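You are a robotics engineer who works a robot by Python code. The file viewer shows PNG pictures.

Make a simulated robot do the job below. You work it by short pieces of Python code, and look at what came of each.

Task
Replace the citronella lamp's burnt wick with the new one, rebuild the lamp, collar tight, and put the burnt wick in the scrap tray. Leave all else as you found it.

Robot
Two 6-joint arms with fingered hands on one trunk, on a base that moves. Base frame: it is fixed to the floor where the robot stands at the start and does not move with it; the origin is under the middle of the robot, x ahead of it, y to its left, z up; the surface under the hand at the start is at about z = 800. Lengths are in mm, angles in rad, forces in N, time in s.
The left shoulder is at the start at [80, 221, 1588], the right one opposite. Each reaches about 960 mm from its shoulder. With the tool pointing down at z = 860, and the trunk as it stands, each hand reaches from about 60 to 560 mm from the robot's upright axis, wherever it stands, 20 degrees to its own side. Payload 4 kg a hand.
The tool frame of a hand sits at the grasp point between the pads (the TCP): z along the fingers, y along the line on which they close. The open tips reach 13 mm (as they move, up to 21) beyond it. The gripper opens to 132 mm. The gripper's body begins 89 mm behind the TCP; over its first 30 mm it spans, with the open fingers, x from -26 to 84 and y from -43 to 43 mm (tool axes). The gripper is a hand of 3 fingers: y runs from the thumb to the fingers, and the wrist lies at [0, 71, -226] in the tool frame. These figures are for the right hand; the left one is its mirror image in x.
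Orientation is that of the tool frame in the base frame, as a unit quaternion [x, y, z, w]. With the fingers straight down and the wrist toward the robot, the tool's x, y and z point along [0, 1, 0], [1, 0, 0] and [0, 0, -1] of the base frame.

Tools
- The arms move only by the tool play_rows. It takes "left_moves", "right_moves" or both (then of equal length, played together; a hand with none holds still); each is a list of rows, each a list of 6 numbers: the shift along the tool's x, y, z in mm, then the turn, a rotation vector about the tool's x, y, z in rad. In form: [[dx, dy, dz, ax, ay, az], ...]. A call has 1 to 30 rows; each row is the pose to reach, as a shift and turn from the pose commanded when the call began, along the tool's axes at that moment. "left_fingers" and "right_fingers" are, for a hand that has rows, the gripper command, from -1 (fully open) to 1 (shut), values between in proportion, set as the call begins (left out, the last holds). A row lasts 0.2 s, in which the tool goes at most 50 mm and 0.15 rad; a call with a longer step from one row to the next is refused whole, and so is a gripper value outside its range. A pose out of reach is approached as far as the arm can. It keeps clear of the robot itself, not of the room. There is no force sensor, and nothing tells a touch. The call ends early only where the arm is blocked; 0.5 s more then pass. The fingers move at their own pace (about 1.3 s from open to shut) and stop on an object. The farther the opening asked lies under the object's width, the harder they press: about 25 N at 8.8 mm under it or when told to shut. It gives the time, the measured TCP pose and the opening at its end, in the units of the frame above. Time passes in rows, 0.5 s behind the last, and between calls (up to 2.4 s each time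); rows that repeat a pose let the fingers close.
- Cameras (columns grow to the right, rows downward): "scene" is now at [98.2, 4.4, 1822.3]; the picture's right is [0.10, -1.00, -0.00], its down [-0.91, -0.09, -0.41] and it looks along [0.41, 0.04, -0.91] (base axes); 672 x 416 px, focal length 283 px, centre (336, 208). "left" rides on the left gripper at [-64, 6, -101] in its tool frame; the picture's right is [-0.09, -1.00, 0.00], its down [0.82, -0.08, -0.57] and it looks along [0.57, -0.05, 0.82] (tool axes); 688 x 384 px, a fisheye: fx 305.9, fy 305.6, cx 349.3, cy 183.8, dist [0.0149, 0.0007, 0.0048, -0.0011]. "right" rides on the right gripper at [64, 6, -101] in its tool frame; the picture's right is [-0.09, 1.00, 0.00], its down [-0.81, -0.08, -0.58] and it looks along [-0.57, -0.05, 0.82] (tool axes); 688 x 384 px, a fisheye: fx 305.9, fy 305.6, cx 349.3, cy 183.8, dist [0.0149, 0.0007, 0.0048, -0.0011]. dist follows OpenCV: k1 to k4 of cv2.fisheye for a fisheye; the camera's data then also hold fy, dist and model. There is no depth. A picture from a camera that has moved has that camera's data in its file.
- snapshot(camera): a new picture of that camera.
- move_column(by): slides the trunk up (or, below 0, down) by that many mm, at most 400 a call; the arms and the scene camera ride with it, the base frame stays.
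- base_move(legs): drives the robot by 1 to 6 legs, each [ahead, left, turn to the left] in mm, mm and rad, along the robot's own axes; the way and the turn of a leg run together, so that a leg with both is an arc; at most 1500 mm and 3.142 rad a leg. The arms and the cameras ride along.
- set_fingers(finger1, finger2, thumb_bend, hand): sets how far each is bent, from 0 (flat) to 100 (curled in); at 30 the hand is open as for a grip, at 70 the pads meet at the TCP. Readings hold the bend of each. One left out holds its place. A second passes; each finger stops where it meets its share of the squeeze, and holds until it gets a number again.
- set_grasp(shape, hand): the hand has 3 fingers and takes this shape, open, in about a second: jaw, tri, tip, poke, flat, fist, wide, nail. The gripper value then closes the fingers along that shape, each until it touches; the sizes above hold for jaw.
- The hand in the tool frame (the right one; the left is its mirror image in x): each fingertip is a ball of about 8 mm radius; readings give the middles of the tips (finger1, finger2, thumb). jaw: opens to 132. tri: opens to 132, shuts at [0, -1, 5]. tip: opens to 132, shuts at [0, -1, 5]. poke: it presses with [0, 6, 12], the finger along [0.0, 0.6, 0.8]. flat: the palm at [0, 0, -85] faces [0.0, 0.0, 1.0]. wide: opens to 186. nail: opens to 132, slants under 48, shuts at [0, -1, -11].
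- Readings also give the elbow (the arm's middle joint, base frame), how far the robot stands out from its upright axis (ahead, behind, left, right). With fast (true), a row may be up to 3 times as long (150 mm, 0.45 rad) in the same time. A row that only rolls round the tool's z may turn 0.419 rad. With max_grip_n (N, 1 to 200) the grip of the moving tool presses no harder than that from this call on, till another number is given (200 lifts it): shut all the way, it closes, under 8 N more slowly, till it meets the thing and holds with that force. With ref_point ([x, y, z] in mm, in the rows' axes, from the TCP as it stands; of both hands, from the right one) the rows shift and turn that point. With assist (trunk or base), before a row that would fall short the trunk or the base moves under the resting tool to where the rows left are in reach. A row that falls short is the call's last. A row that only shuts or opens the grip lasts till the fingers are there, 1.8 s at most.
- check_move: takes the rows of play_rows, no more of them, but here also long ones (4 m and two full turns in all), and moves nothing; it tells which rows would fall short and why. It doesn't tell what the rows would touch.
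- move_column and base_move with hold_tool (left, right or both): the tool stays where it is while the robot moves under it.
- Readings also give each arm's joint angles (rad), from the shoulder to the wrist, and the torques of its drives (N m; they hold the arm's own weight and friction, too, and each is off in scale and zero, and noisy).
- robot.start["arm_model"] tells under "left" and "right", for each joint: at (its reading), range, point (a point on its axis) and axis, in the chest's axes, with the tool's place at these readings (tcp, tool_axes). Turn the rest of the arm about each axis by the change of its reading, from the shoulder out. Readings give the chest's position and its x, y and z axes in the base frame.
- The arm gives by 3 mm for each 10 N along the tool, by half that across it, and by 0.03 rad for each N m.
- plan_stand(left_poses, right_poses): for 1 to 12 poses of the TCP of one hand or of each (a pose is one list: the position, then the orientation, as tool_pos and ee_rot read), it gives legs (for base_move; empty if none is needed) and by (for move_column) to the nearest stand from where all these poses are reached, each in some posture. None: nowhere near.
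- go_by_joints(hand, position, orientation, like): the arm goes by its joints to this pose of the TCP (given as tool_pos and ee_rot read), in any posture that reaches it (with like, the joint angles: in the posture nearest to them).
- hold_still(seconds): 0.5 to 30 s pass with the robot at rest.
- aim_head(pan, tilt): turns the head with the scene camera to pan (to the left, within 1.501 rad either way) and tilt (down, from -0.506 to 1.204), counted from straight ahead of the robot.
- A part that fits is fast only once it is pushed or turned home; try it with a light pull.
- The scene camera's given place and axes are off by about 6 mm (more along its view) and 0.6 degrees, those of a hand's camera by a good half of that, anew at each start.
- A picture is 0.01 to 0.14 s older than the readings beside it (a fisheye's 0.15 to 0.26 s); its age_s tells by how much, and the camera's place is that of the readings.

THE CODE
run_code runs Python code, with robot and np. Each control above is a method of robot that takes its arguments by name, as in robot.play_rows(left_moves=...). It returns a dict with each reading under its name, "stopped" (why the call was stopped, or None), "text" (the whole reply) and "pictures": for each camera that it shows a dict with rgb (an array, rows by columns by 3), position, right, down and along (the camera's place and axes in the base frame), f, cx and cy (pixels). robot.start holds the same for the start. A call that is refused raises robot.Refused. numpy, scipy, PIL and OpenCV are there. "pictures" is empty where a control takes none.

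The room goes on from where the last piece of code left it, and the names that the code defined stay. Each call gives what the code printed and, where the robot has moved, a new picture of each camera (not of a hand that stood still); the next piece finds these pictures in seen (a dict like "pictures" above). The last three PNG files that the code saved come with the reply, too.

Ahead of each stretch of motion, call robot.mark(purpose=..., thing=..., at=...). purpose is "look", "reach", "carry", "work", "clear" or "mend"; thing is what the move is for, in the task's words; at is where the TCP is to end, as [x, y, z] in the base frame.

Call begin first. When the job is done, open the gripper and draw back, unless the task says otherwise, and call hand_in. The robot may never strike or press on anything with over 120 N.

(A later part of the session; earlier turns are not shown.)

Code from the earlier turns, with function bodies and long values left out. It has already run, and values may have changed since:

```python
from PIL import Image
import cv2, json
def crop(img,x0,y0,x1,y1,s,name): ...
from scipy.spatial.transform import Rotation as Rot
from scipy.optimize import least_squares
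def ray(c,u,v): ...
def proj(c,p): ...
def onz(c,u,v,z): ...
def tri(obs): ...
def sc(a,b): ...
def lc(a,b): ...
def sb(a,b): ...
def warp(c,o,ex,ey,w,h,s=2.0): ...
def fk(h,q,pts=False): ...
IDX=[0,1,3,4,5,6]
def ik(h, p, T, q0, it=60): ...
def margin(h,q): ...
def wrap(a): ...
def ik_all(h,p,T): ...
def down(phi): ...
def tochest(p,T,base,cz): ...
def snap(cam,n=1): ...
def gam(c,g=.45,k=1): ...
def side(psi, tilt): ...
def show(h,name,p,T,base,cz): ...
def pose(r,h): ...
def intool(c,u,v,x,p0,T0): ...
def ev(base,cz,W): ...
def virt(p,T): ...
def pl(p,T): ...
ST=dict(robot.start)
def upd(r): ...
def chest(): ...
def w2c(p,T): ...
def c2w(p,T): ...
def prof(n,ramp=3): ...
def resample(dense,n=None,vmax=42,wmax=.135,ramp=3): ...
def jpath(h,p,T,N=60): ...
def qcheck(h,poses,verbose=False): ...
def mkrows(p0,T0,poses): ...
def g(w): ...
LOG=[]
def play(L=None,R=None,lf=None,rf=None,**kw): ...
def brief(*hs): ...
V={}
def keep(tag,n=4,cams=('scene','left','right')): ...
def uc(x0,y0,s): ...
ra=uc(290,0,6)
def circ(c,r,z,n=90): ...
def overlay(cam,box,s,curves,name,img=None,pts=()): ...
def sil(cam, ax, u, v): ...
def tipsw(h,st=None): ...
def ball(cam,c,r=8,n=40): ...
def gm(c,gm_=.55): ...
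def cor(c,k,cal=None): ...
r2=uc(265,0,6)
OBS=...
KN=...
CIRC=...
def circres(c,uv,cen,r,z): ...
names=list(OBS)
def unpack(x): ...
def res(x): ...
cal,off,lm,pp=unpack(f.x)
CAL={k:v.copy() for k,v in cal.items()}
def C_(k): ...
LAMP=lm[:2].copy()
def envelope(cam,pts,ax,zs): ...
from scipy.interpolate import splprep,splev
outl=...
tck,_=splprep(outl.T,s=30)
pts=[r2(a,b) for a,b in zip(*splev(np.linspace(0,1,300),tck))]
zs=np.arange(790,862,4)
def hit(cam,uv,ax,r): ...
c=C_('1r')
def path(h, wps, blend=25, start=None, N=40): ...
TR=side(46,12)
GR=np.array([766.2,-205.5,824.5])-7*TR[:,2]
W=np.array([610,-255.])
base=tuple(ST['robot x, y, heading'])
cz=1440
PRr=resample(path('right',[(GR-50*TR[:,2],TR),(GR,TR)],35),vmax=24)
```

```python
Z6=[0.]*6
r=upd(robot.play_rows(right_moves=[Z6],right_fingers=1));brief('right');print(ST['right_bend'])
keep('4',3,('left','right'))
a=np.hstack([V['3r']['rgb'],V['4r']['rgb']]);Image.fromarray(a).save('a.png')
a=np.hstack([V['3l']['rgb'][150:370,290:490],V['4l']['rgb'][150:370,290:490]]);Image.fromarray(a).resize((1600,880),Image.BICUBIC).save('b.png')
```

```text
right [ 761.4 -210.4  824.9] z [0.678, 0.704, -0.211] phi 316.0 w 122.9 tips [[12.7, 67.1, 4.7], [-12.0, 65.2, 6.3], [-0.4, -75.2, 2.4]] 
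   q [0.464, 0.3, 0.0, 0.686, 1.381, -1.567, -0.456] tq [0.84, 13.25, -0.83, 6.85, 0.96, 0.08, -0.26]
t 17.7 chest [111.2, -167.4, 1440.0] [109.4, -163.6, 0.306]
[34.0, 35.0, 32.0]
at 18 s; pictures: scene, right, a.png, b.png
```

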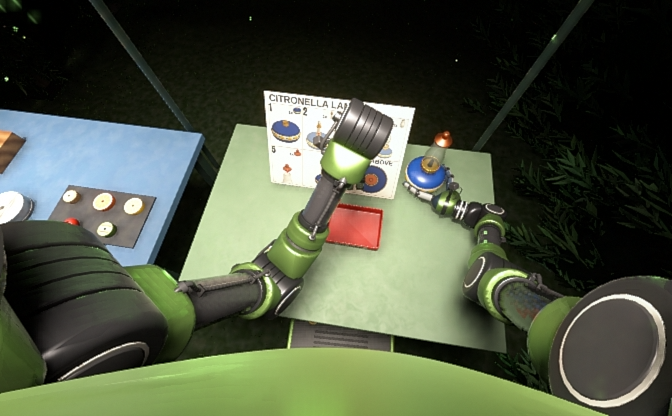

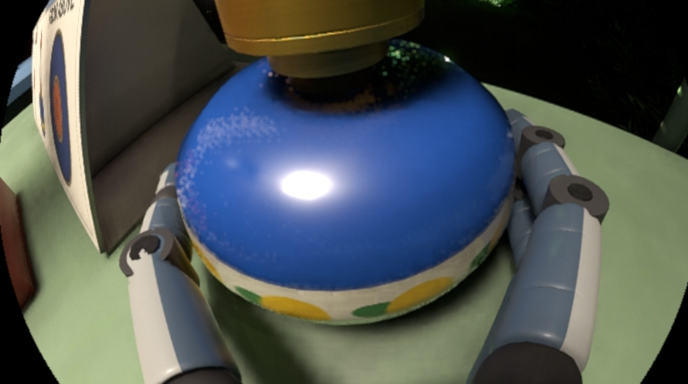

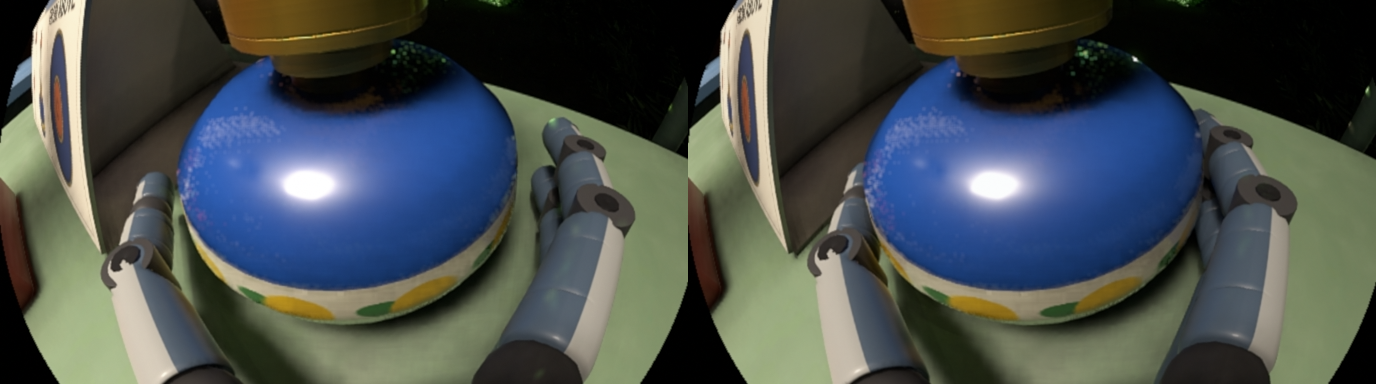

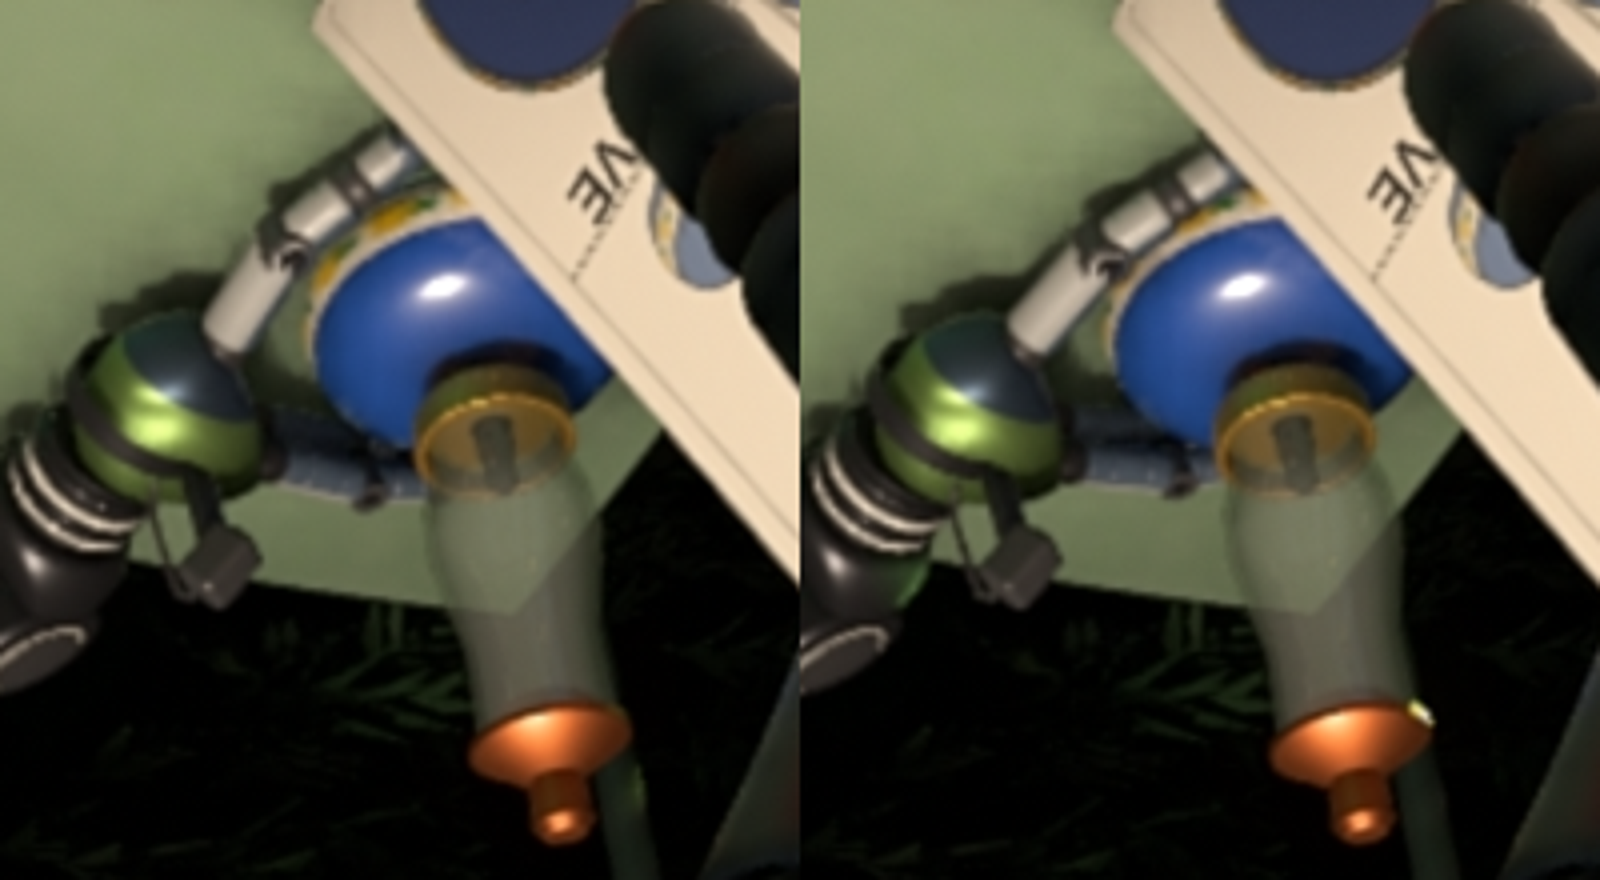

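```python
p,T=pose(ST,'right');R_HOME=(p.copy(),T.copy());SH=np.r_[W-LAMP,0]
PRr=resample(path('right',[(p+[0,0,11],T),(p+SH+[0,0,11],T),(p+SH+[0,0,-.5],T)],8),vmax=16,ramp=3)
PLl=resample(path('left',[([*W,1083],down(200))]),len(PRr))
print(len(PRr),qcheck('right',PRr),qcheck('left',PLl))
robot.mark(purpose='carry',thing='citronella lamp',at=(p+SH).tolist())
r=play(PLl,PRr);brief()
keep('5',3)
a=np.hstack([V['4r']['rgb'],V['5r']['rgb']]);Image.fromarray(a).save('a.png')
crop(V['5l']['rgb'],200,40,500,300,4,'b.png')
```

```text
15 0.19217301627731276 0.20613183033141347
left [ 612.  -256.3 1083. ] z [0.0, -0.0, -1.0] phi 200.0 w 77.4 tips [[-12.3, 46.6, 5.8], [12.1, 46.3, 6.2], [-0.8, -47.3, 4.0]] 
   q [-0.991, 0.595, 0.0, 1.564, -0.593, -1.721, -2.332] tq [-1.16, 19.6, -0.73, 7.67, 0.11, 0.2, 0.1]
right [ 611.8 -263.2  835.9] z [0.686, 0.702, -0.194] phi 315.5 w 121.2 tips [[11.9, 61.3, 7.0], [-11.3, 62.3, 7.1], [0.2, -70.9, 5.2]] 
   q [0.737, -0.129, 0.0, 1.241, 1.278, -1.827, -0.387] tq [-0.76, -0.87, -0.86, 0.11, -2.11, -1.12, 0.1]
t 21.2 chest [111.9, -168.0, 1440.6] [109.5, -163.6, 0.306]
at 21 s; pictures: scene, right, left, a.png, b.png
```

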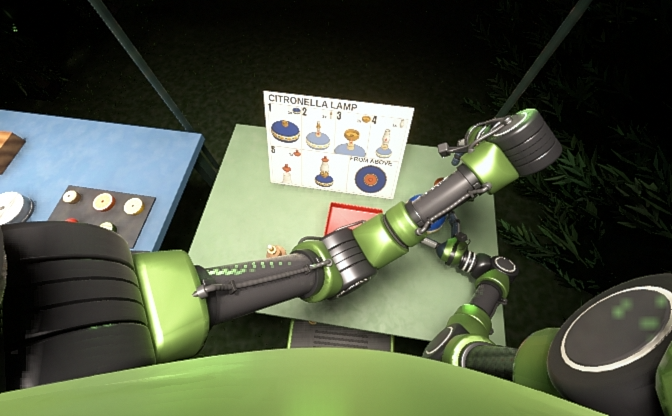

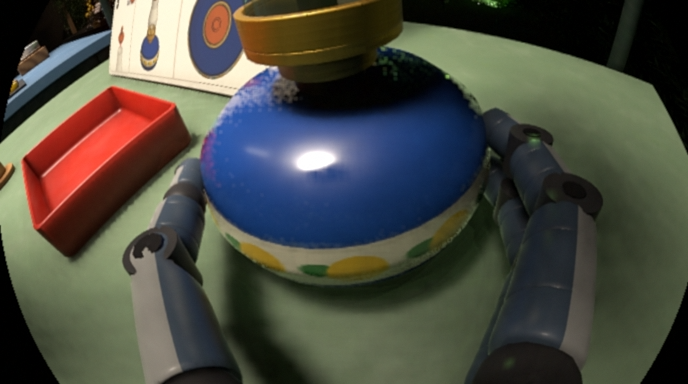

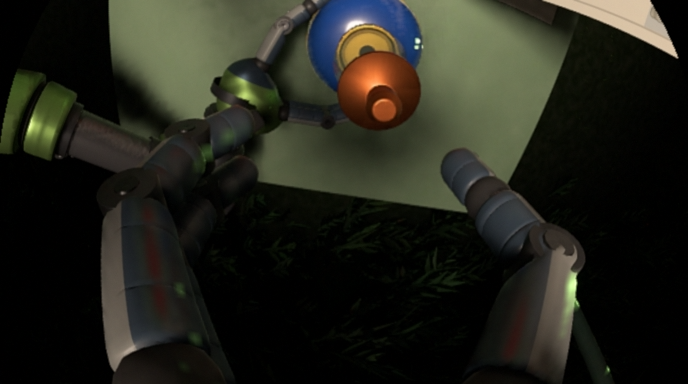

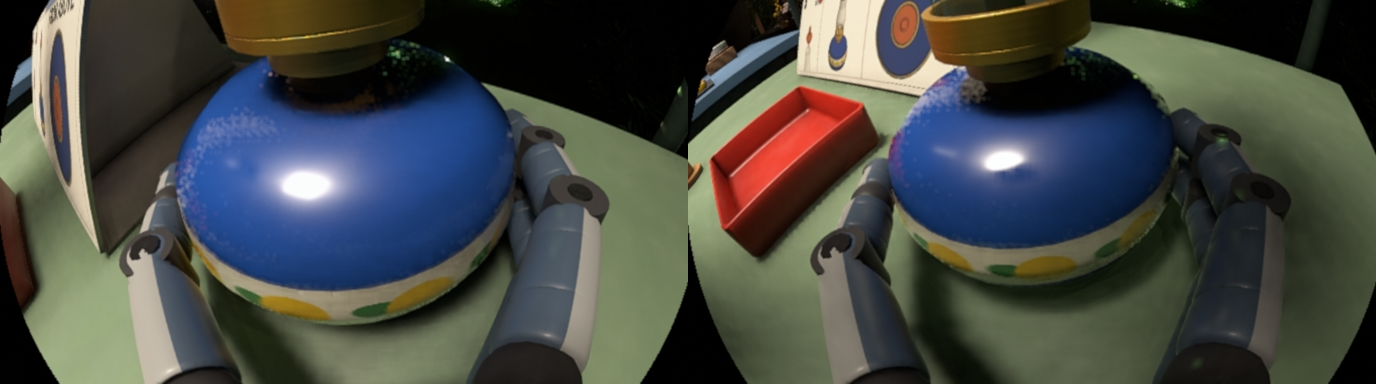

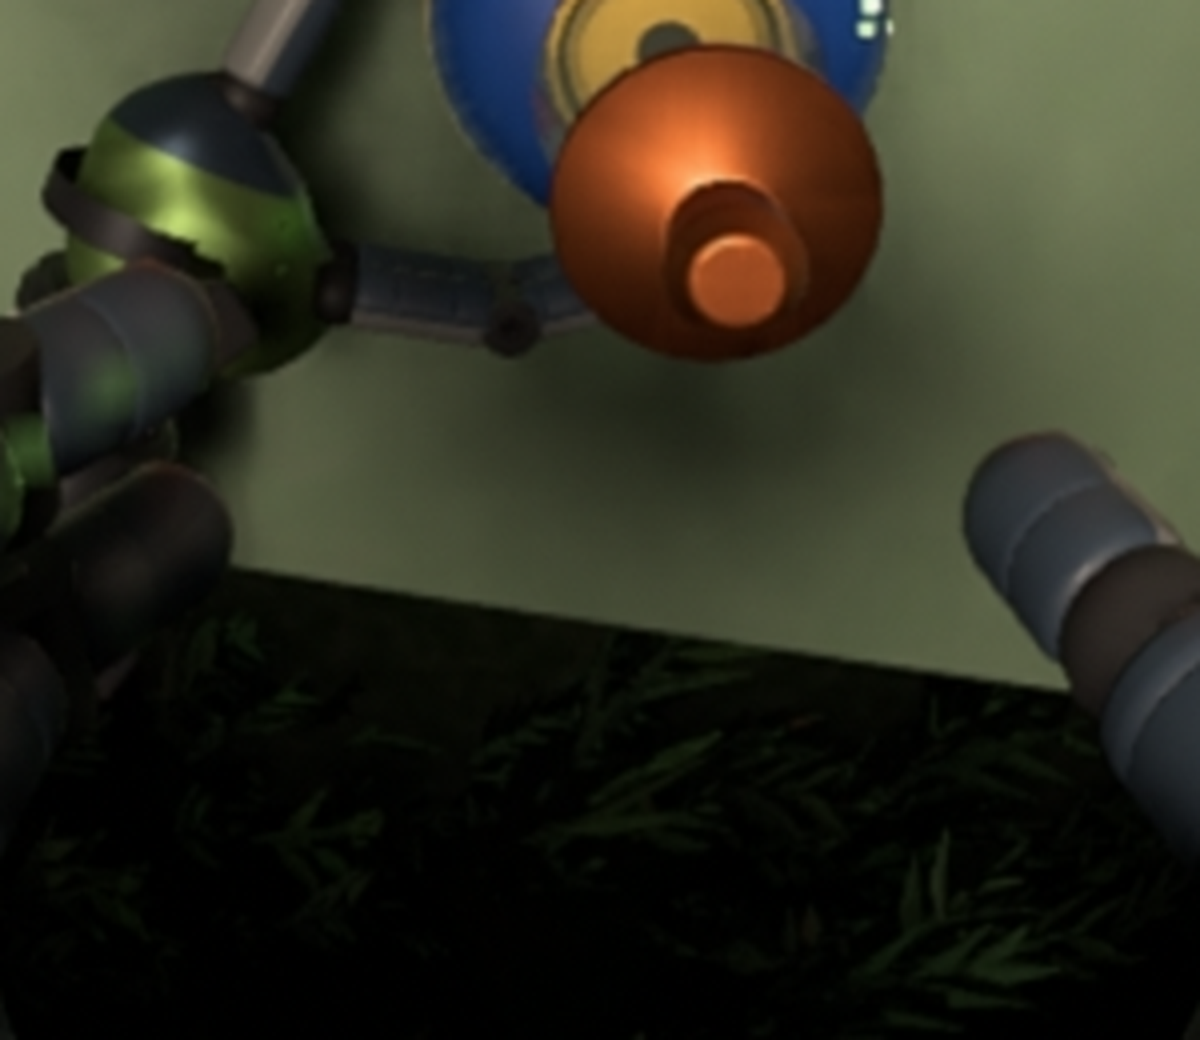

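```python
def fitcirc(obs,r=None,z=None,c0=None):
    def f(x):
        rr=x[3] if r is None else r;zz=x[2] if z is None else z
        return [np.linalg.norm(onz(c,*uv,zz)[:2]-x[:2])-rr for c,uv in obs]+[1e-4*(x[2]-c0[2]),1e-4*(x[3]-c0[3])]
    s=least_squares(f,c0);x=s.x.copy()
    if r is not None:x[3]=r
    if z is not None:x[2]=z
    return x,np.round(np.std(s.fun[:-2]),2)
l5=uc(200,40,4);c5=C_('5l');r5=C_('5r')
brim=[(c5,l5(*p)) for p in [(550,205),(585,105),(715,45),(835,92),(883,200),(840,312),(715,362),(595,318)]]
print('brim',fitcirc(brim,r=25.04,c0=[620,-255,1010,25]),fitcirc(brim,z=1010.3,c0=[620,-255,1010,25]))
print('knob',onz(c5,*l5(737,282),1039.5))
crop(gm(V['5l'],.7),290,0,440,140,8,'a.png')
crop(gm(V['5r'],.7),150,0,550,300,3,'b.png')
crop(V['5s']['rgb'],390,160,530,300,7,'c.png')
print(tipsw('right'),ST['right_bend'])
```

```text
brim (array([ 623.97, -243.23, 1009.46,   25.04]), np.float64(0.22)) (array([ 623.78, -243.02, 1010.3 ,   24.92]), np.float64(0.22))
knob [ 623.57 -243.02 1039.5 ]
[[ 662.06 -299.74  845.26]
 [ 659.44 -303.32  822.47]
 [ 564.83 -209.83  836.2 ]] [38.0, 37.0, 32.0]
at 21 s; pictures: a.png, b.png, c.png
```

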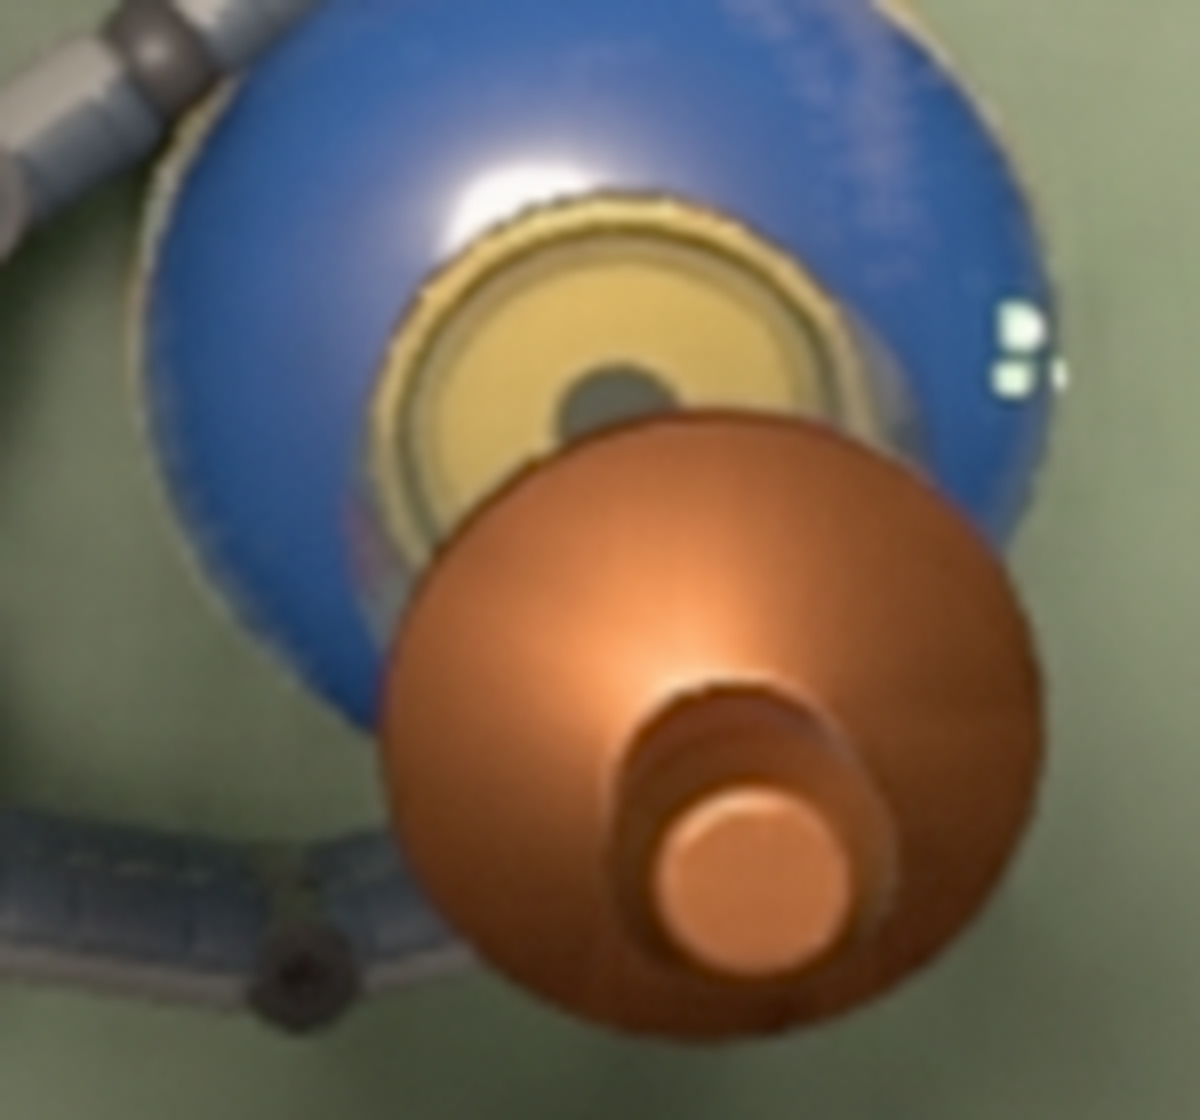

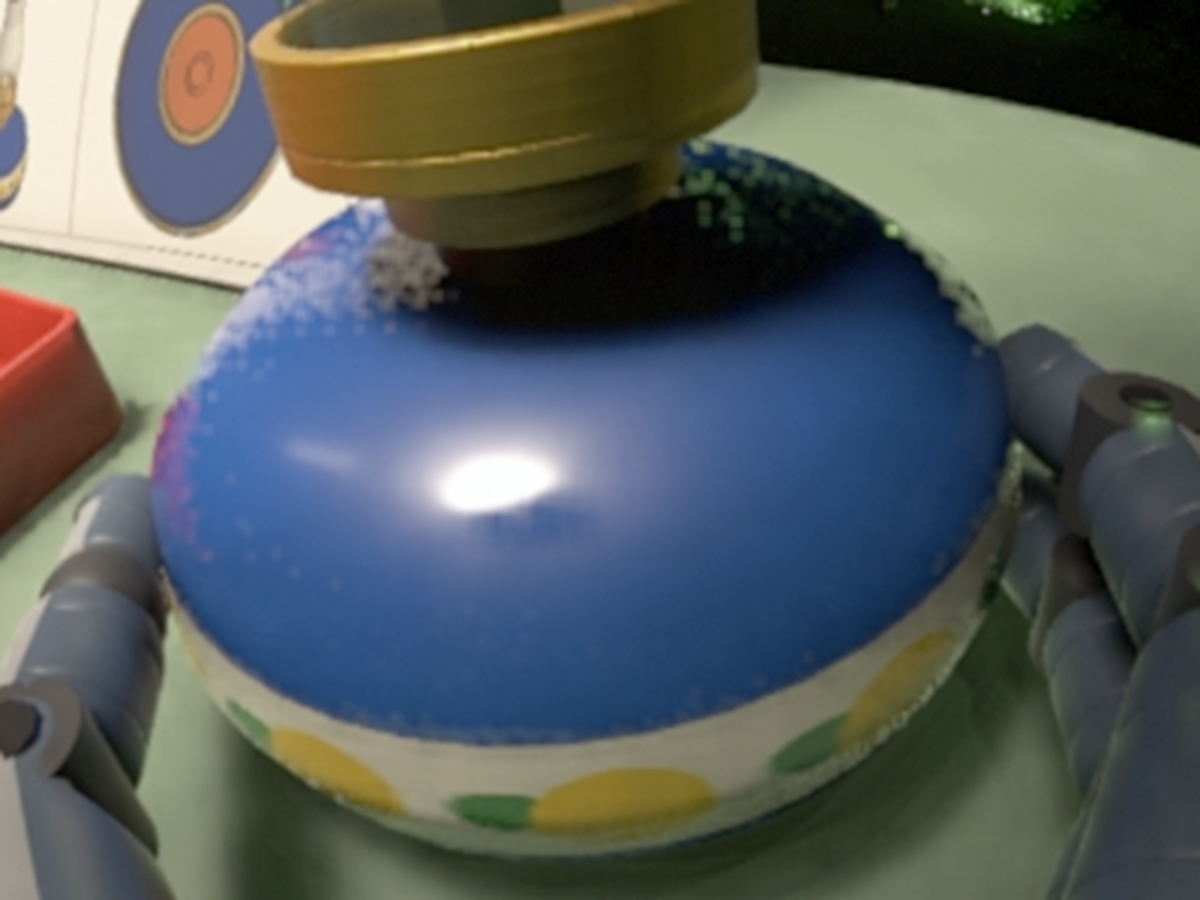

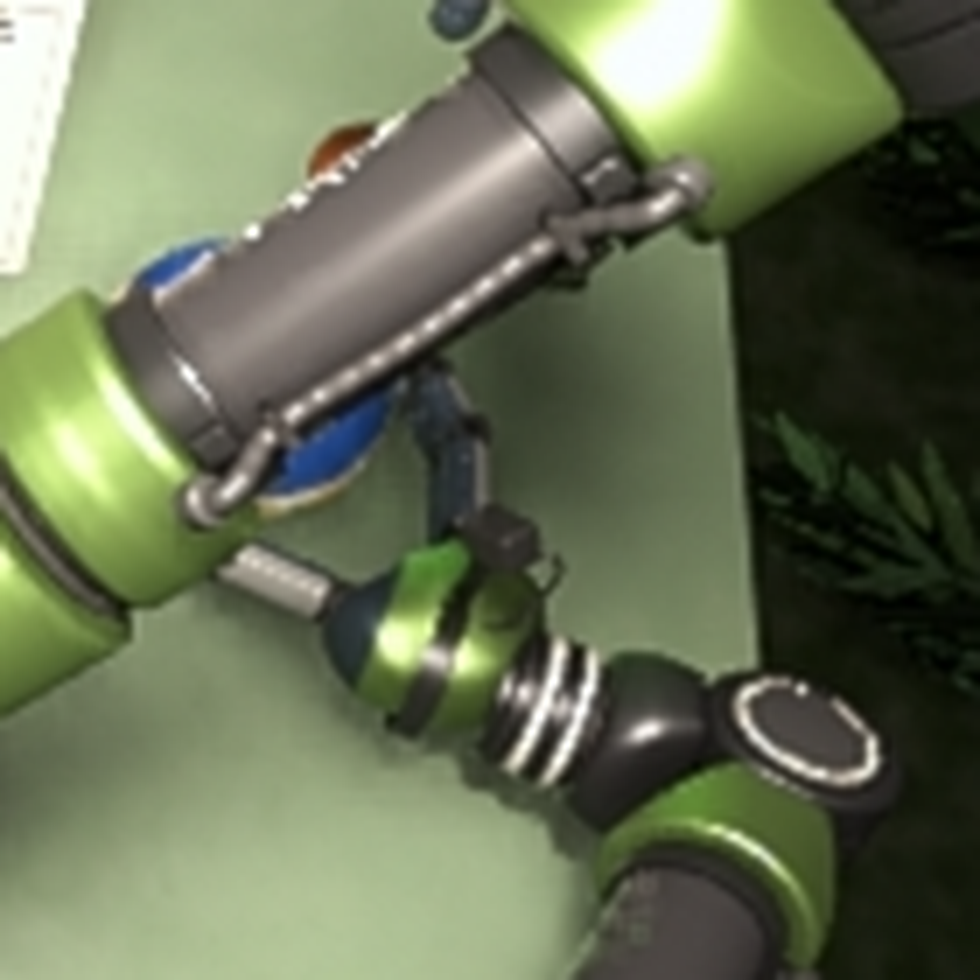

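```python
l5b=uc(290,0,8);r5b=uc(150,0,3)
rim=[(c5,l5b(*p)) for p in [(368,440),(400,320),(500,220),(620,192),(740,218),(835,305),(872,400),(400,560)]]
print('rim L',fitcirc(rim,r=29.7,z=892,c0=[620,-245,892,29.7]),fitcirc(rim,z=892,c0=[620,-245,892,29.7]))
fo=[(c5,l5b(*p)) for p in [(130,330),(160,170),(170,540),(270,660),(370,740),(905,0),(1010,160),(1055,330),(1030,500)]]
print('fount L',fitcirc(fo,z=828,c0=[620,-245,828,66]))
band=[(r5,r5b(*p)) for p in [(165,572),(230,665),(350,722),(500,745),(680,725),(850,655),(960,560),(1005,470)]]
print('band R',fitcirc(band,r=63.1,c0=[620,-245,836,63]))
rimr=[(r5,r5b(*p)) for p in [(249,45),(280,62),(350,66),(450,53),(560,32),(680,5),(275,18)]]
print('rim R',fitcirc(rimr,r=29.7,c0=[620,-245,892,63]))
r3b=uc(90,0,2);r3=C_('3r')
print('band R3',fitcirc([(r3,r3b(*p)) for p in [(190,425),(250,505),(350,558),(480,581),(620,566),(740,515),(830,420)]],r=63.1,c0=[766,-205,836,63]))
A=np.array([623.7,-243.])
overlay(r5,(150,0,550,300),3,[circ(A,29.7,892),circ(A,63.1,836.2),circ(A,29.7,880.8)],'b.png',gm(V['5r'],.7));
```

```text
rim L (array([ 623.42, -242.95,  892.  ,   29.7 ]), np.float64(0.22)) (array([ 623.68, -243.22,  892.  ,   30.02]), np.float64(0.15))
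fount L (array([ 623.4 , -243.09,  828.  ,   66.75]), np.float64(0.66))
band R (array([ 624.76, -244.06,  840.44,   63.1 ]), np.float64(0.16))
rim R (array([ 625.73, -241.02,  895.4 ,   29.7 ]), np.float64(0.55))
band R3 (array([ 766.52, -206.87,  842.88,   63.1 ]), np.float64(0.27))
at 21 s; pictures: b.png
```

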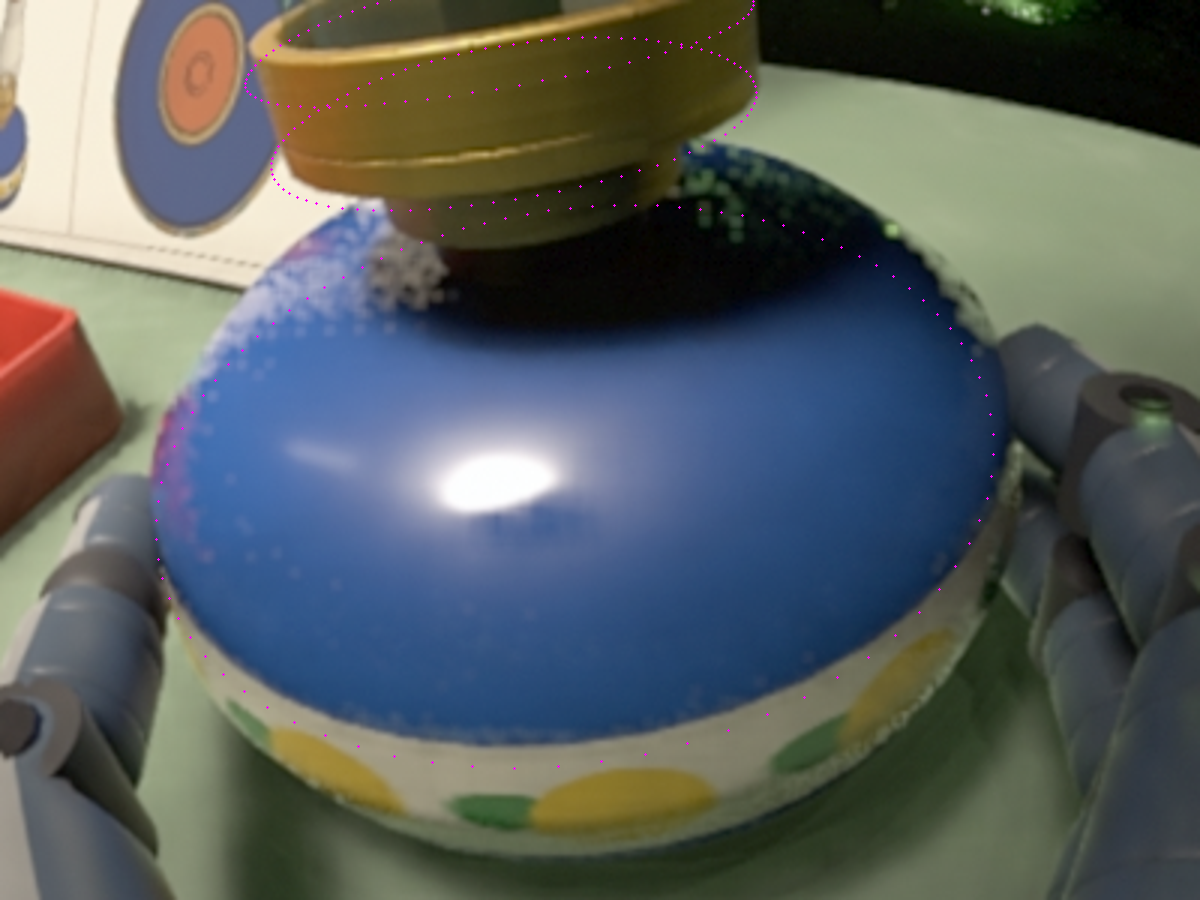

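```python
print(LOG[-1]['text'])
def jac(h,q):
    p,T=fk(h,q);J=[]
    for i in IDX:
        q2=np.array(q,float);q2[i]+=1e-4;p2,T2=fk(h,q2);J.append(np.r_[(p2-p)/1e-4/1000,Rot.from_matrix(T2@T.T).as_rotvec()/1e-4])
    return np.array(J).T
print(jac('right',ST['right_joint angles']))
def lem(cam,uv,ax):
    p=hit(cam,uv,ax,66.);return np.degrees(np.arctan2(*(p[:2]-ax)[::-1]))%360,p[2]
print('leaf before',[lem(C_('4r'),uv,np.array([766.3,-206])) for uv in [(370,309),(252,295)]],'after',[lem(r5,r5b(*uv),np.array([624.8,-244])) for uv in [(490,810),(810,745),(248,725)]])
crop(gm(V['4r'],.7),150,40,550,340,3,'a.png')
```

```text
time_s: 21.2
left_tool_pos: [612.0, -256.3, 1083.0]
left_ee_rot: [0.819, -0.574, 0.0, 0.0]
left_grip_width: 77.4
left_shape: jaw
left_bend: [47.0, 47.0, 46.0]
left_fingertips: [[-12.3, 46.6, 5.8], [12.1, 46.3, 6.2], [-0.8, -47.3, 4.0]]
left_joint angles: [-0.991, 0.595, 0.0, 1.564, -0.593, -1.721, -2.332]
left_joint torques: [-1.16, 19.6, -0.73, 7.67, 0.11, 0.2, 0.1]
left_elbow: [303.6, -86.7, 1151.2]
right_tool_pos: [611.8, -263.2, 835.9]
right_ee_rot: [0.714, 0.294, 0.583, -0.251]
right_grip_width: 121.2
right_shape: wide
right_bend: [38.0, 37.0, 32.0]
right_fingertips: [[11.9, 61.3, 7.0], [-11.3, 62.3, 7.1], [0.2, -70.9, 5.2]]
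right_joint angles: [0.737, -0.129, 0.0, 1.241, 1.278, -1.827, -0.387]
right_joint torques: [-0.76, -0.87, -0.86, 0.11, -2.11, -1.12, 0.1]
right_elbow: [243.3, -346.4, 1062.8]
left joints allow a turn about the tool's z of: [0.698, -0.524]
right joints allow a turn about the tool's z of: [2.793, -1.745]
trunk travel left (down, up): [-692.0, 148.0]
robot x, y, heading: [109.5, -163.6, 0.306]
stands out: [528.0, 290.0, 318.0, 464.0]
chest position: [111.9, -168.0, 1440.6]
chest axes: [[0.9538, 0.3005, -0.0018], [-0.3005, 0.9538, 0.002], [0.0023, -0.0014, 1.0]]
head pan, tilt: [0.098, 1.145]
[[-0.02  0.45  0.17  0.1   0.14 -0.02]
 [-0.37 -0.41 -0.15 -0.04 -0.16 -0.01]
 [ 0.    0.29  0.3   0.21 -0.1  -0.09]
 [ 0.   -0.67 -0.67  0.67 -0.51  0.36]
 [-0.   -0.74 -0.74 -0.6   0.07  0.92]
 [-1.   -0.   -0.   -0.44 -0.86 -0.14]]
leaf before [(np.float64(229.55785957996642), np.float64(836.4823316943598)), (np.float64(198.40401564188423), np.float64(828.583899689435))] after [(np.float64(218.37999162889454), np.float64(831.6962167115096)), (np.float64(248.5923501554961), np.float64(832.2621174888844)), (np.float64(189.1311774649166), np.float64(831.4333770755152))]
at 21 s; pictures: a.png
```

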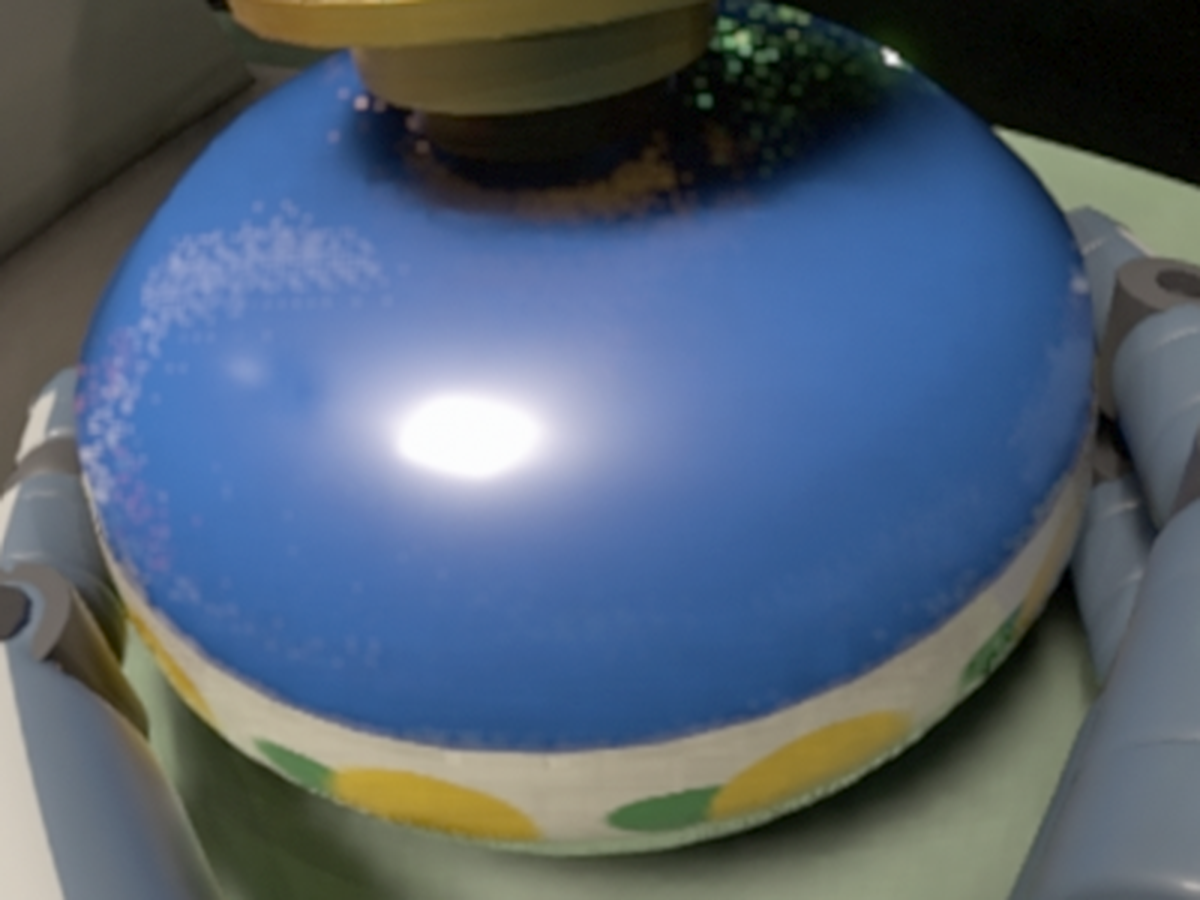

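```python
l3=uc(290,150,5)
CIRC2=[ # (lamp place, circle, view, pixel)
*[(0,n,k,uv) for n in CIRC for k,uv in CIRC[n]],
*[(0,'band','3r',r3b(*p)) for p in [(190,425),(250,505),(350,558),(480,581),(620,566),(740,515),(830,420)]],
*[(0,'boss','3r',r3b(*p)) for p in [(368,130),(400,149),(460,156),(530,148),(595,118)]],
*[(0,'boss','2r',r2(*p)) for p in [(430,626),(480,640),(540,640),(600,628)]],
*[(1,'boss','5r',r5b(*p)) for p in [(390,222),(440,245),(520,247),(600,228),(675,185)]],
*[(1,'band',k,uv) for k,uv in [('5r',b[1]) for b in band]],
*[(1,'rim','5r',b[1]) for b in rimr],*[(1,'rim','5l',b[1]) for b in rim],*[(1,'brim','5l',b[1]) for b in brim]]
OBS['circ']+= [('5r',r5b(199,73))]
OBS['tblfr']+=[('5r',(653,85))]
CN=['rim','band','brim','boss']
views=['0s','0l','0r','1r','1l','2r','2l','2s','3r','5r','5l']
def unpack2(x): return {'s':x[0:6],'l':x[6:12],'r':x[12:18]},x[18:21],x[21:25].reshape(2,2),x[25:33].reshape(4,2),x[33:33+6*len(views)].reshape(-1,6),x[33+6*len(views):].reshape(-1,3)
def res2(x):
    cal,off,axs,cz_,vn,pp=unpack2(x);C={}
    for k,n in zip(views,vn):
        c=cor(V[k],k[1],cal);Rn=Rot.from_rotvec(n[3:]).as_matrix();o=V[k]['tool'][0] if 'tool' in V[k] else c['position']
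        c=dict(c,position=Rn@(c['position']-o)+o+n[:3],right=Rn@c['right'],down=Rn@c['down'],along=Rn@c['along'])
        if k[0] in'01':
            Rz=Rot.from_rotvec([0,0,off[2]]).as_matrix();c=dict(c,position=Rz@c['position']+[off[0],off[1],0],right=Rz@c['right'],down=Rz@c['down'],along=Rz@c['along'])
        C[k]=c
    o=[]
    for n,p in zip(names,pp):
        for k,uv in OBS[n]: o+=list((proj(C[k],p)-uv)/.8)
    for k,uv,p,s in KN: o+=list((proj(cor(V[k],k[1],cal) if s>2 else C[k],p)-uv)/s)
    Q={}
    for j,n,k,uv in CIRC2:
        if (j,n,k) not in Q: Q[j,n,k]=proj(C[k],circ(axs[j],*cz_[CN.index(n)],361))
        q=Q[j,n,k];i=np.argmin(((q-uv)**2).sum(1));t=q[(i+1)%360]-q[(i-1)%360];t/=np.linalg.norm(t);d=np.array(uv)-q[i];o.append((t[0]*d[1]-t[1]*d[0])/.9)
    for n in('knob','oldtip'): o+=list((pp[names.index(n)][:2]-axs[0])/.7)
    o+=list((proj(C['5l'],[*axs[1],pp[names.index('knob')][2]])-l5(737,282))/.8)
    o+=[(pp[names.index('tblfr')][2]-pp[names.index('tblnr')][2])/1,(pp[names.index('br')][2]-pp[names.index('bl')][2])/1,(pp[names.index('br')][2]-pp[names.index('tblfr')][2]-2)/2]
    o+=list(x[0:3]/8)+list(x[3:6]/.012)+list(x[6:9]/2.5)+list(x[9:12]/.006)+list(x[12:15]/2.5)+list(x[15:18]/.006)+list(off/[2,2,.003])+list((vn/[.6,.6,.6,.001,.001,.001]).ravel())
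    return np.array(o)
x0=np.r_[CAL['s'],CAL['l'],CAL['r'],off,766,-205,623.6,-243,29.7,892,63,836,25,1010,19,867,np.zeros(6*len(views)),pp.ravel()]
f=least_squares(res2,x0,x_scale='jac',loss='soft_l1',max_nfev=30);cal,off,axs,cz_,vn,pp=unpack2(f.x)
print('rms',np.sqrt(np.mean(f.fun**2)),np.abs(f.fun).max())
for k in cal: print(k,cal[k][:3],np.degrees(cal[k][3:]))
print('off',off[:2],off[2]);print('lamp',axs,dict(zip(CN,cz_)))
for n,p in zip(names,pp): print(n,p)
print(vn[:,:3])
CAL={k:v.copy() for k,v in cal.items()}
c=C_('2r');print(np.c_[zs,envelope(c,pts[:150],axs[0],zs),envelope(c,pts[150:],axs[0],zs)])
```

```text
rms 0.7622707970336196 6.580788953501511
s [ 1.45  7.38 18.29] [-0.26 -0.7   0.08]
l [0.46 1.15 1.9 ] [-0.11  0.08  0.26]
r [-1.07  0.01  1.63] [-0.23 -0.26 -0.27]
off [-0.89 -1.01] -0.0010117984843535128
lamp [[ 765.23 -204.72]
 [ 624.13 -243.37]] {'rim': array([ 29.6 , 895.28]), 'band': array([ 63.03, 839.81]), 'brim': array([  24.8 , 1011.53]), 'boss': array([ 18.88, 869.53])}
br [ 649.28 -136.59  799.11]
circ [657.81 -46.51 857.65]
tr [ 795.75 -102.52 1064.83]
bl [548.8  274.39 799.24]
knob [ 765.13 -204.64 1040.58]
tblfr [ 963.7  -404.52  794.29]
tblnr [ 348.9  -561.79  793.81]
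newtip [329.32 131.93 897.74]
oldtip [ 765.09 -204.72  910.62]
[[ 0.12  0.04 -0.05]
 [-0.    0.11  0.01]
 [-0.33 -0.06 -0.08]
 [ 0.01 -0.1  -0.14]
 [ 0.09 -0.08  0.05]
 [ 0.35 -0.29  3.32]
 [-0.37 -0.   -0.12]
 [-0.11 -0.09 -0.  ]
 [-0.58  0.95 -1.3 ]
 [ 0.18 -0.12  0.  ]
 [ 0.19 -0.01  0.14]]
[[790.    50.36  50.26]
 [794.    53.47  53.09]
 [798.    56.59  55.57]
 [802.    59.71  57.9 ]
 [806.    62.37  60.12]
 [810.    64.36  62.15]
 [814.    65.89  63.68]
 [818.    67.    64.51]
 [822.    67.6   64.77]
 [826.    67.45  64.46]
 [830.    66.47  63.6 ]
 [834.    65.1   62.26]
 [838.    63.32  60.45]
 [842.    60.82  58.13]
 [846.    56.27  55.14]
 [850.    50.19  50.51]
 [854.    44.46  45.81]
 [858.    39.23  41.78]]
at 21 s; pictures: none, as the robot has not moved
```

```python
def planeview(cam,tool,x,s=5):
    p,T=tool;c=dict(cam,rgb=gm(cam,.6));im=warp(c,p+T@[x,-110,40],T[:,1],-T[:,2],220,160,s)
    for y in range(-100,101,20): cv2.line(im,(int((y+110)*s),0),(int((y+110)*s),160*s),(255,255,255) if y==0 else (200,200,120),1);cv2.putText(im,str(y),(int((y+110)*s)+2,14),0,.5,(255,0,255))
    for z in range(-120,41,20): cv2.line(im,(0,int((40-z)*s)),(220*s,int((40-z)*s)),(255,255,255) if z==0 else (200,200,120),1);cv2.putText(im,str(z),(2,int((40-z)*s)-2),0,.5,(255,0,255))
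    return im
Image.fromarray(planeview(C_('5l'),V['5r']['tool'],6)).save('a.png')
Image.fromarray(planeview(C_('4l'),V['4r']['tool'],0)).save('b.png')
Image.fromarray(planeview(C_('2r'),V['2r']['tool'],0)).save('c.png')
p,T=V['4r']['tool'];print(T.T@(np.array([765.2,-204.7,827.5])-p));p,T=V['5r']['tool'];print(T.T@(np.array([624.1,-243.4,827.5])-p))
```

```text
[ 3.96 -1.22  6.04]
[-3.92 -4.97 23.95]
at 21 s; pictures: a.png, b.png, c.png
```

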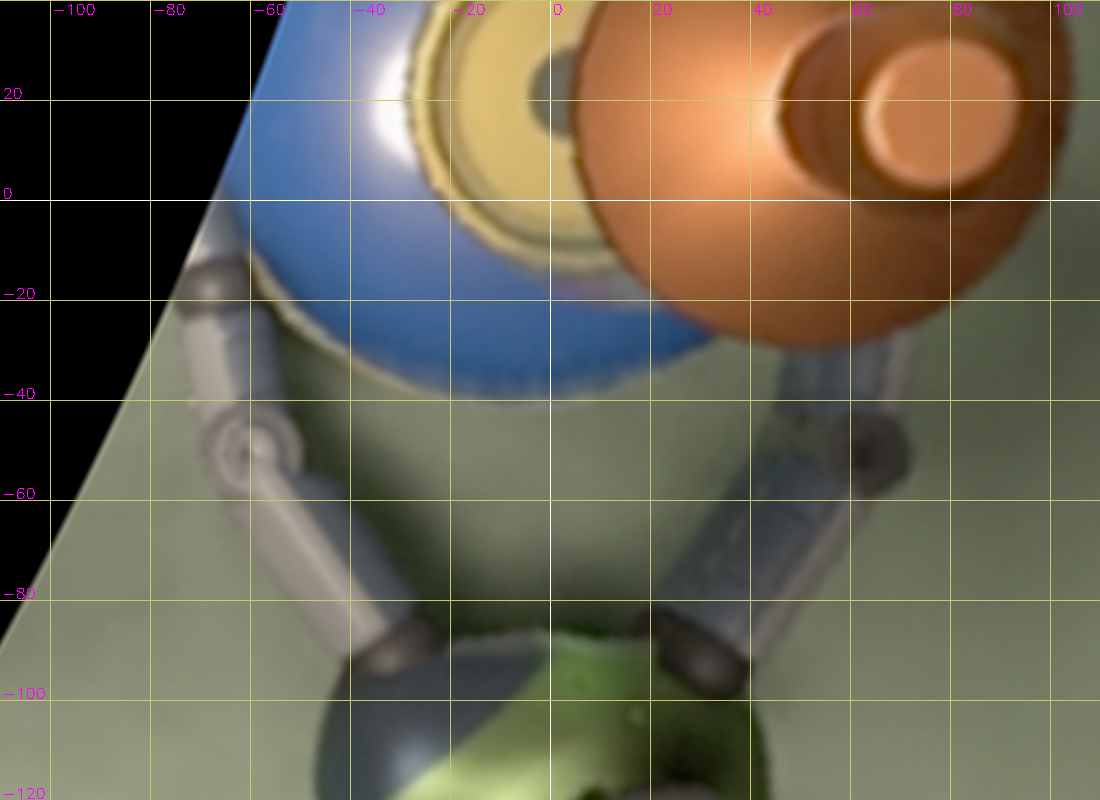

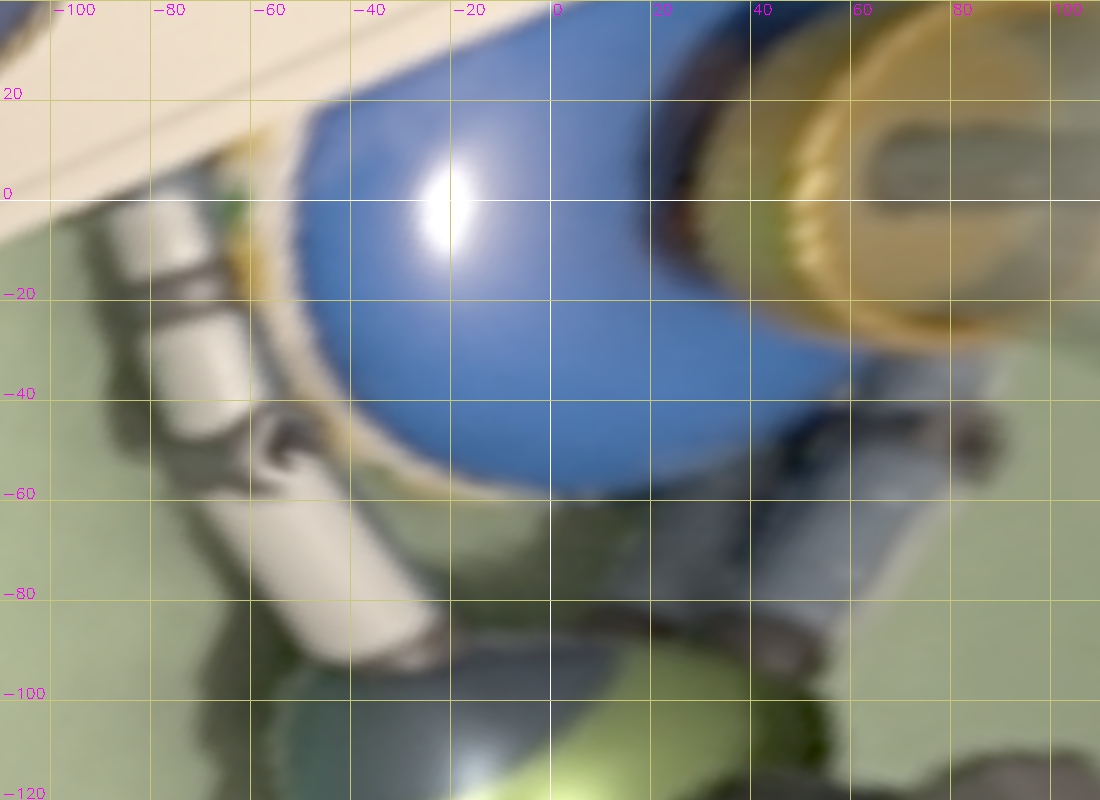

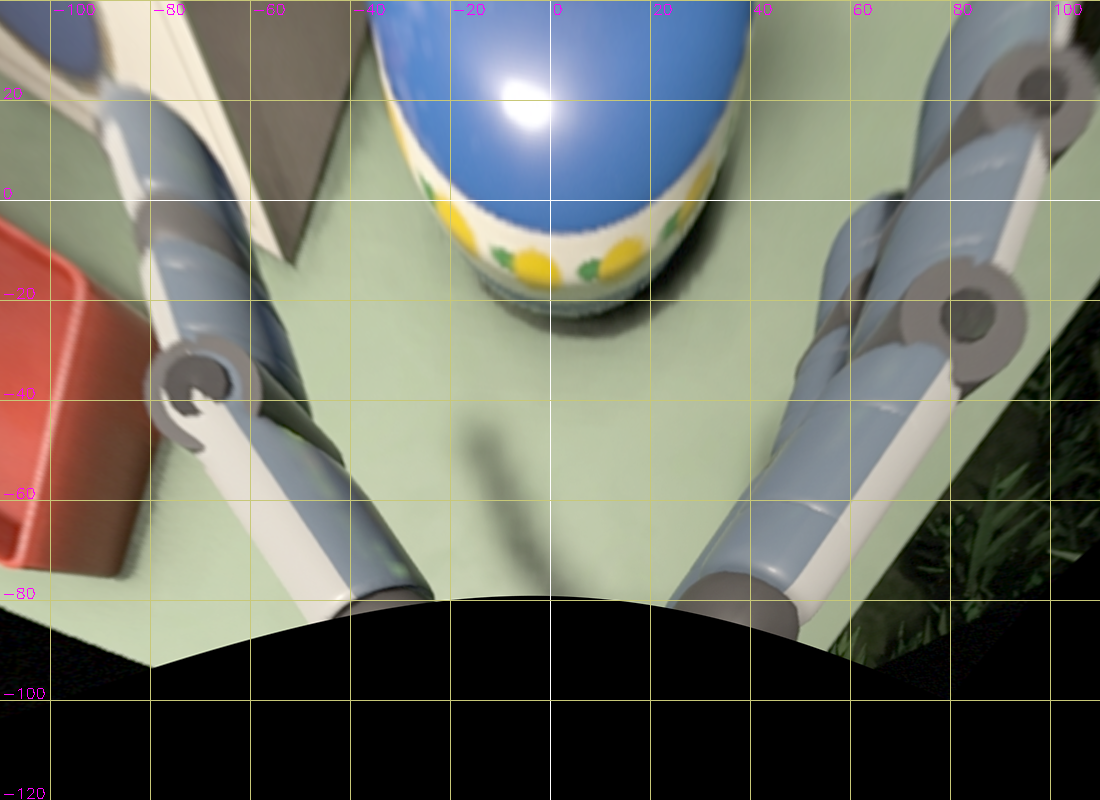

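```python
TABLE=796.;LAMP0=np.array([765.2,-204.7]);AX=np.array([624.1,-243.4])
CMD={'right':(R_HOME[0]+SH+[0,0,-.5],R_HOME[1]),'left':(np.array([*W,1083.]),down(200))}
def go(L=None,R=None,lf=None,rf=None,**kw):
    # rows counted from the commanded pose, which is tracked here
    a={}
    if L is not None and R is not None:
        n=max(len(L),len(R));L=L+[L[-1]]*(n-len(L));R=R+[R[-1]]*(n-len(R))
    if L is not None: a['left_moves']=mkrows(*CMD['left'],L)
    if R is not None: a['right_moves']=mkrows(*CMD['right'],R)
    if lf is not None: a['left_fingers']=lf
    if rf is not None: a['right_fingers']=rf
    r=upd(robot.play_rows(**a,**kw));LOG.append(r)
    if L is not None: CMD['left']=L[-1]
    if R is not None: CMD['right']=R[-1]
    for h,X in(('left',L),('right',R)):
        if X is not None:
            p,T=pose(ST,h);print(h,'off aim',p-CMD[h][0],'rot deg',np.degrees(Rot.from_matrix(T@CMD[h][1].T).as_rotvec()))
    return r
def cp(h,wps,blend=25): return path(h,wps,blend,start=CMD[h])
TR=R_HOME[1];G2=np.array([AX[0]-3.0,AX[1]-3.2,832.])
pc=CMD['right'][0]
PRr=[(pc+[1,0,4],TR),(pc+[2,0,7],TR)]+resample(path('right',[(G2,TR)],start=(pc+[2,0,7.5],TR)),vmax=7,ramp=1)
PLl=resample(cp('left',[([*AX,1065],down(200)),([*AX,994],down(200))],15),vmax=22,ramp=2)
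print(len(PRr),len(PLl),qcheck('left',PLl))
robot.mark(purpose='mend',thing='lamp fount',at=G2.tolist())
r=go(PLl,PRr,rf=1-2*146/186);brief()
```

```text
6 7 0.30542357159786127
left off aim [ 1.9 -1.8  0.1] rot deg [-0.16 -0.03 -0.05]
right off aim [ 0.2 -0.8  1.2] rot deg [ 0.1  -0.23 -0.02]
left [ 626.  -245.2  994.1] z [0.0, -0.003, -1.0] phi 200.0 w 77.4 tips [[-12.3, 46.6, 5.8], [12.1, 46.3, 6.2], [-0.8, -47.3, 4.0]] 
   q [-0.958, 0.52, 0.0, 1.417, -0.572, -1.518, -2.234] tq [-1.23, 19.07, -1.12, 8.8, -0.07, 0.26, 0.15]
right [ 621.3 -247.4  833.2] z [0.679, 0.704, -0.207] phi 316.0 w 147.9 tips [[11.8, 81.1, 1.3], [-12.0, 80.9, 0.1], [-0.3, -81.4, 0.5]] 
   q [0.668, -0.119, 0.0, 1.243, 1.29, -1.77, -0.367] tq [0.13, 6.37, -0.37, 5.91, 0.63, -0.37, -0.35]
t 23.0 chest [110.8, -168.2, 1440.9] [109.4, -163.5, 0.306]
at 23 s; pictures: scene, right, left
```

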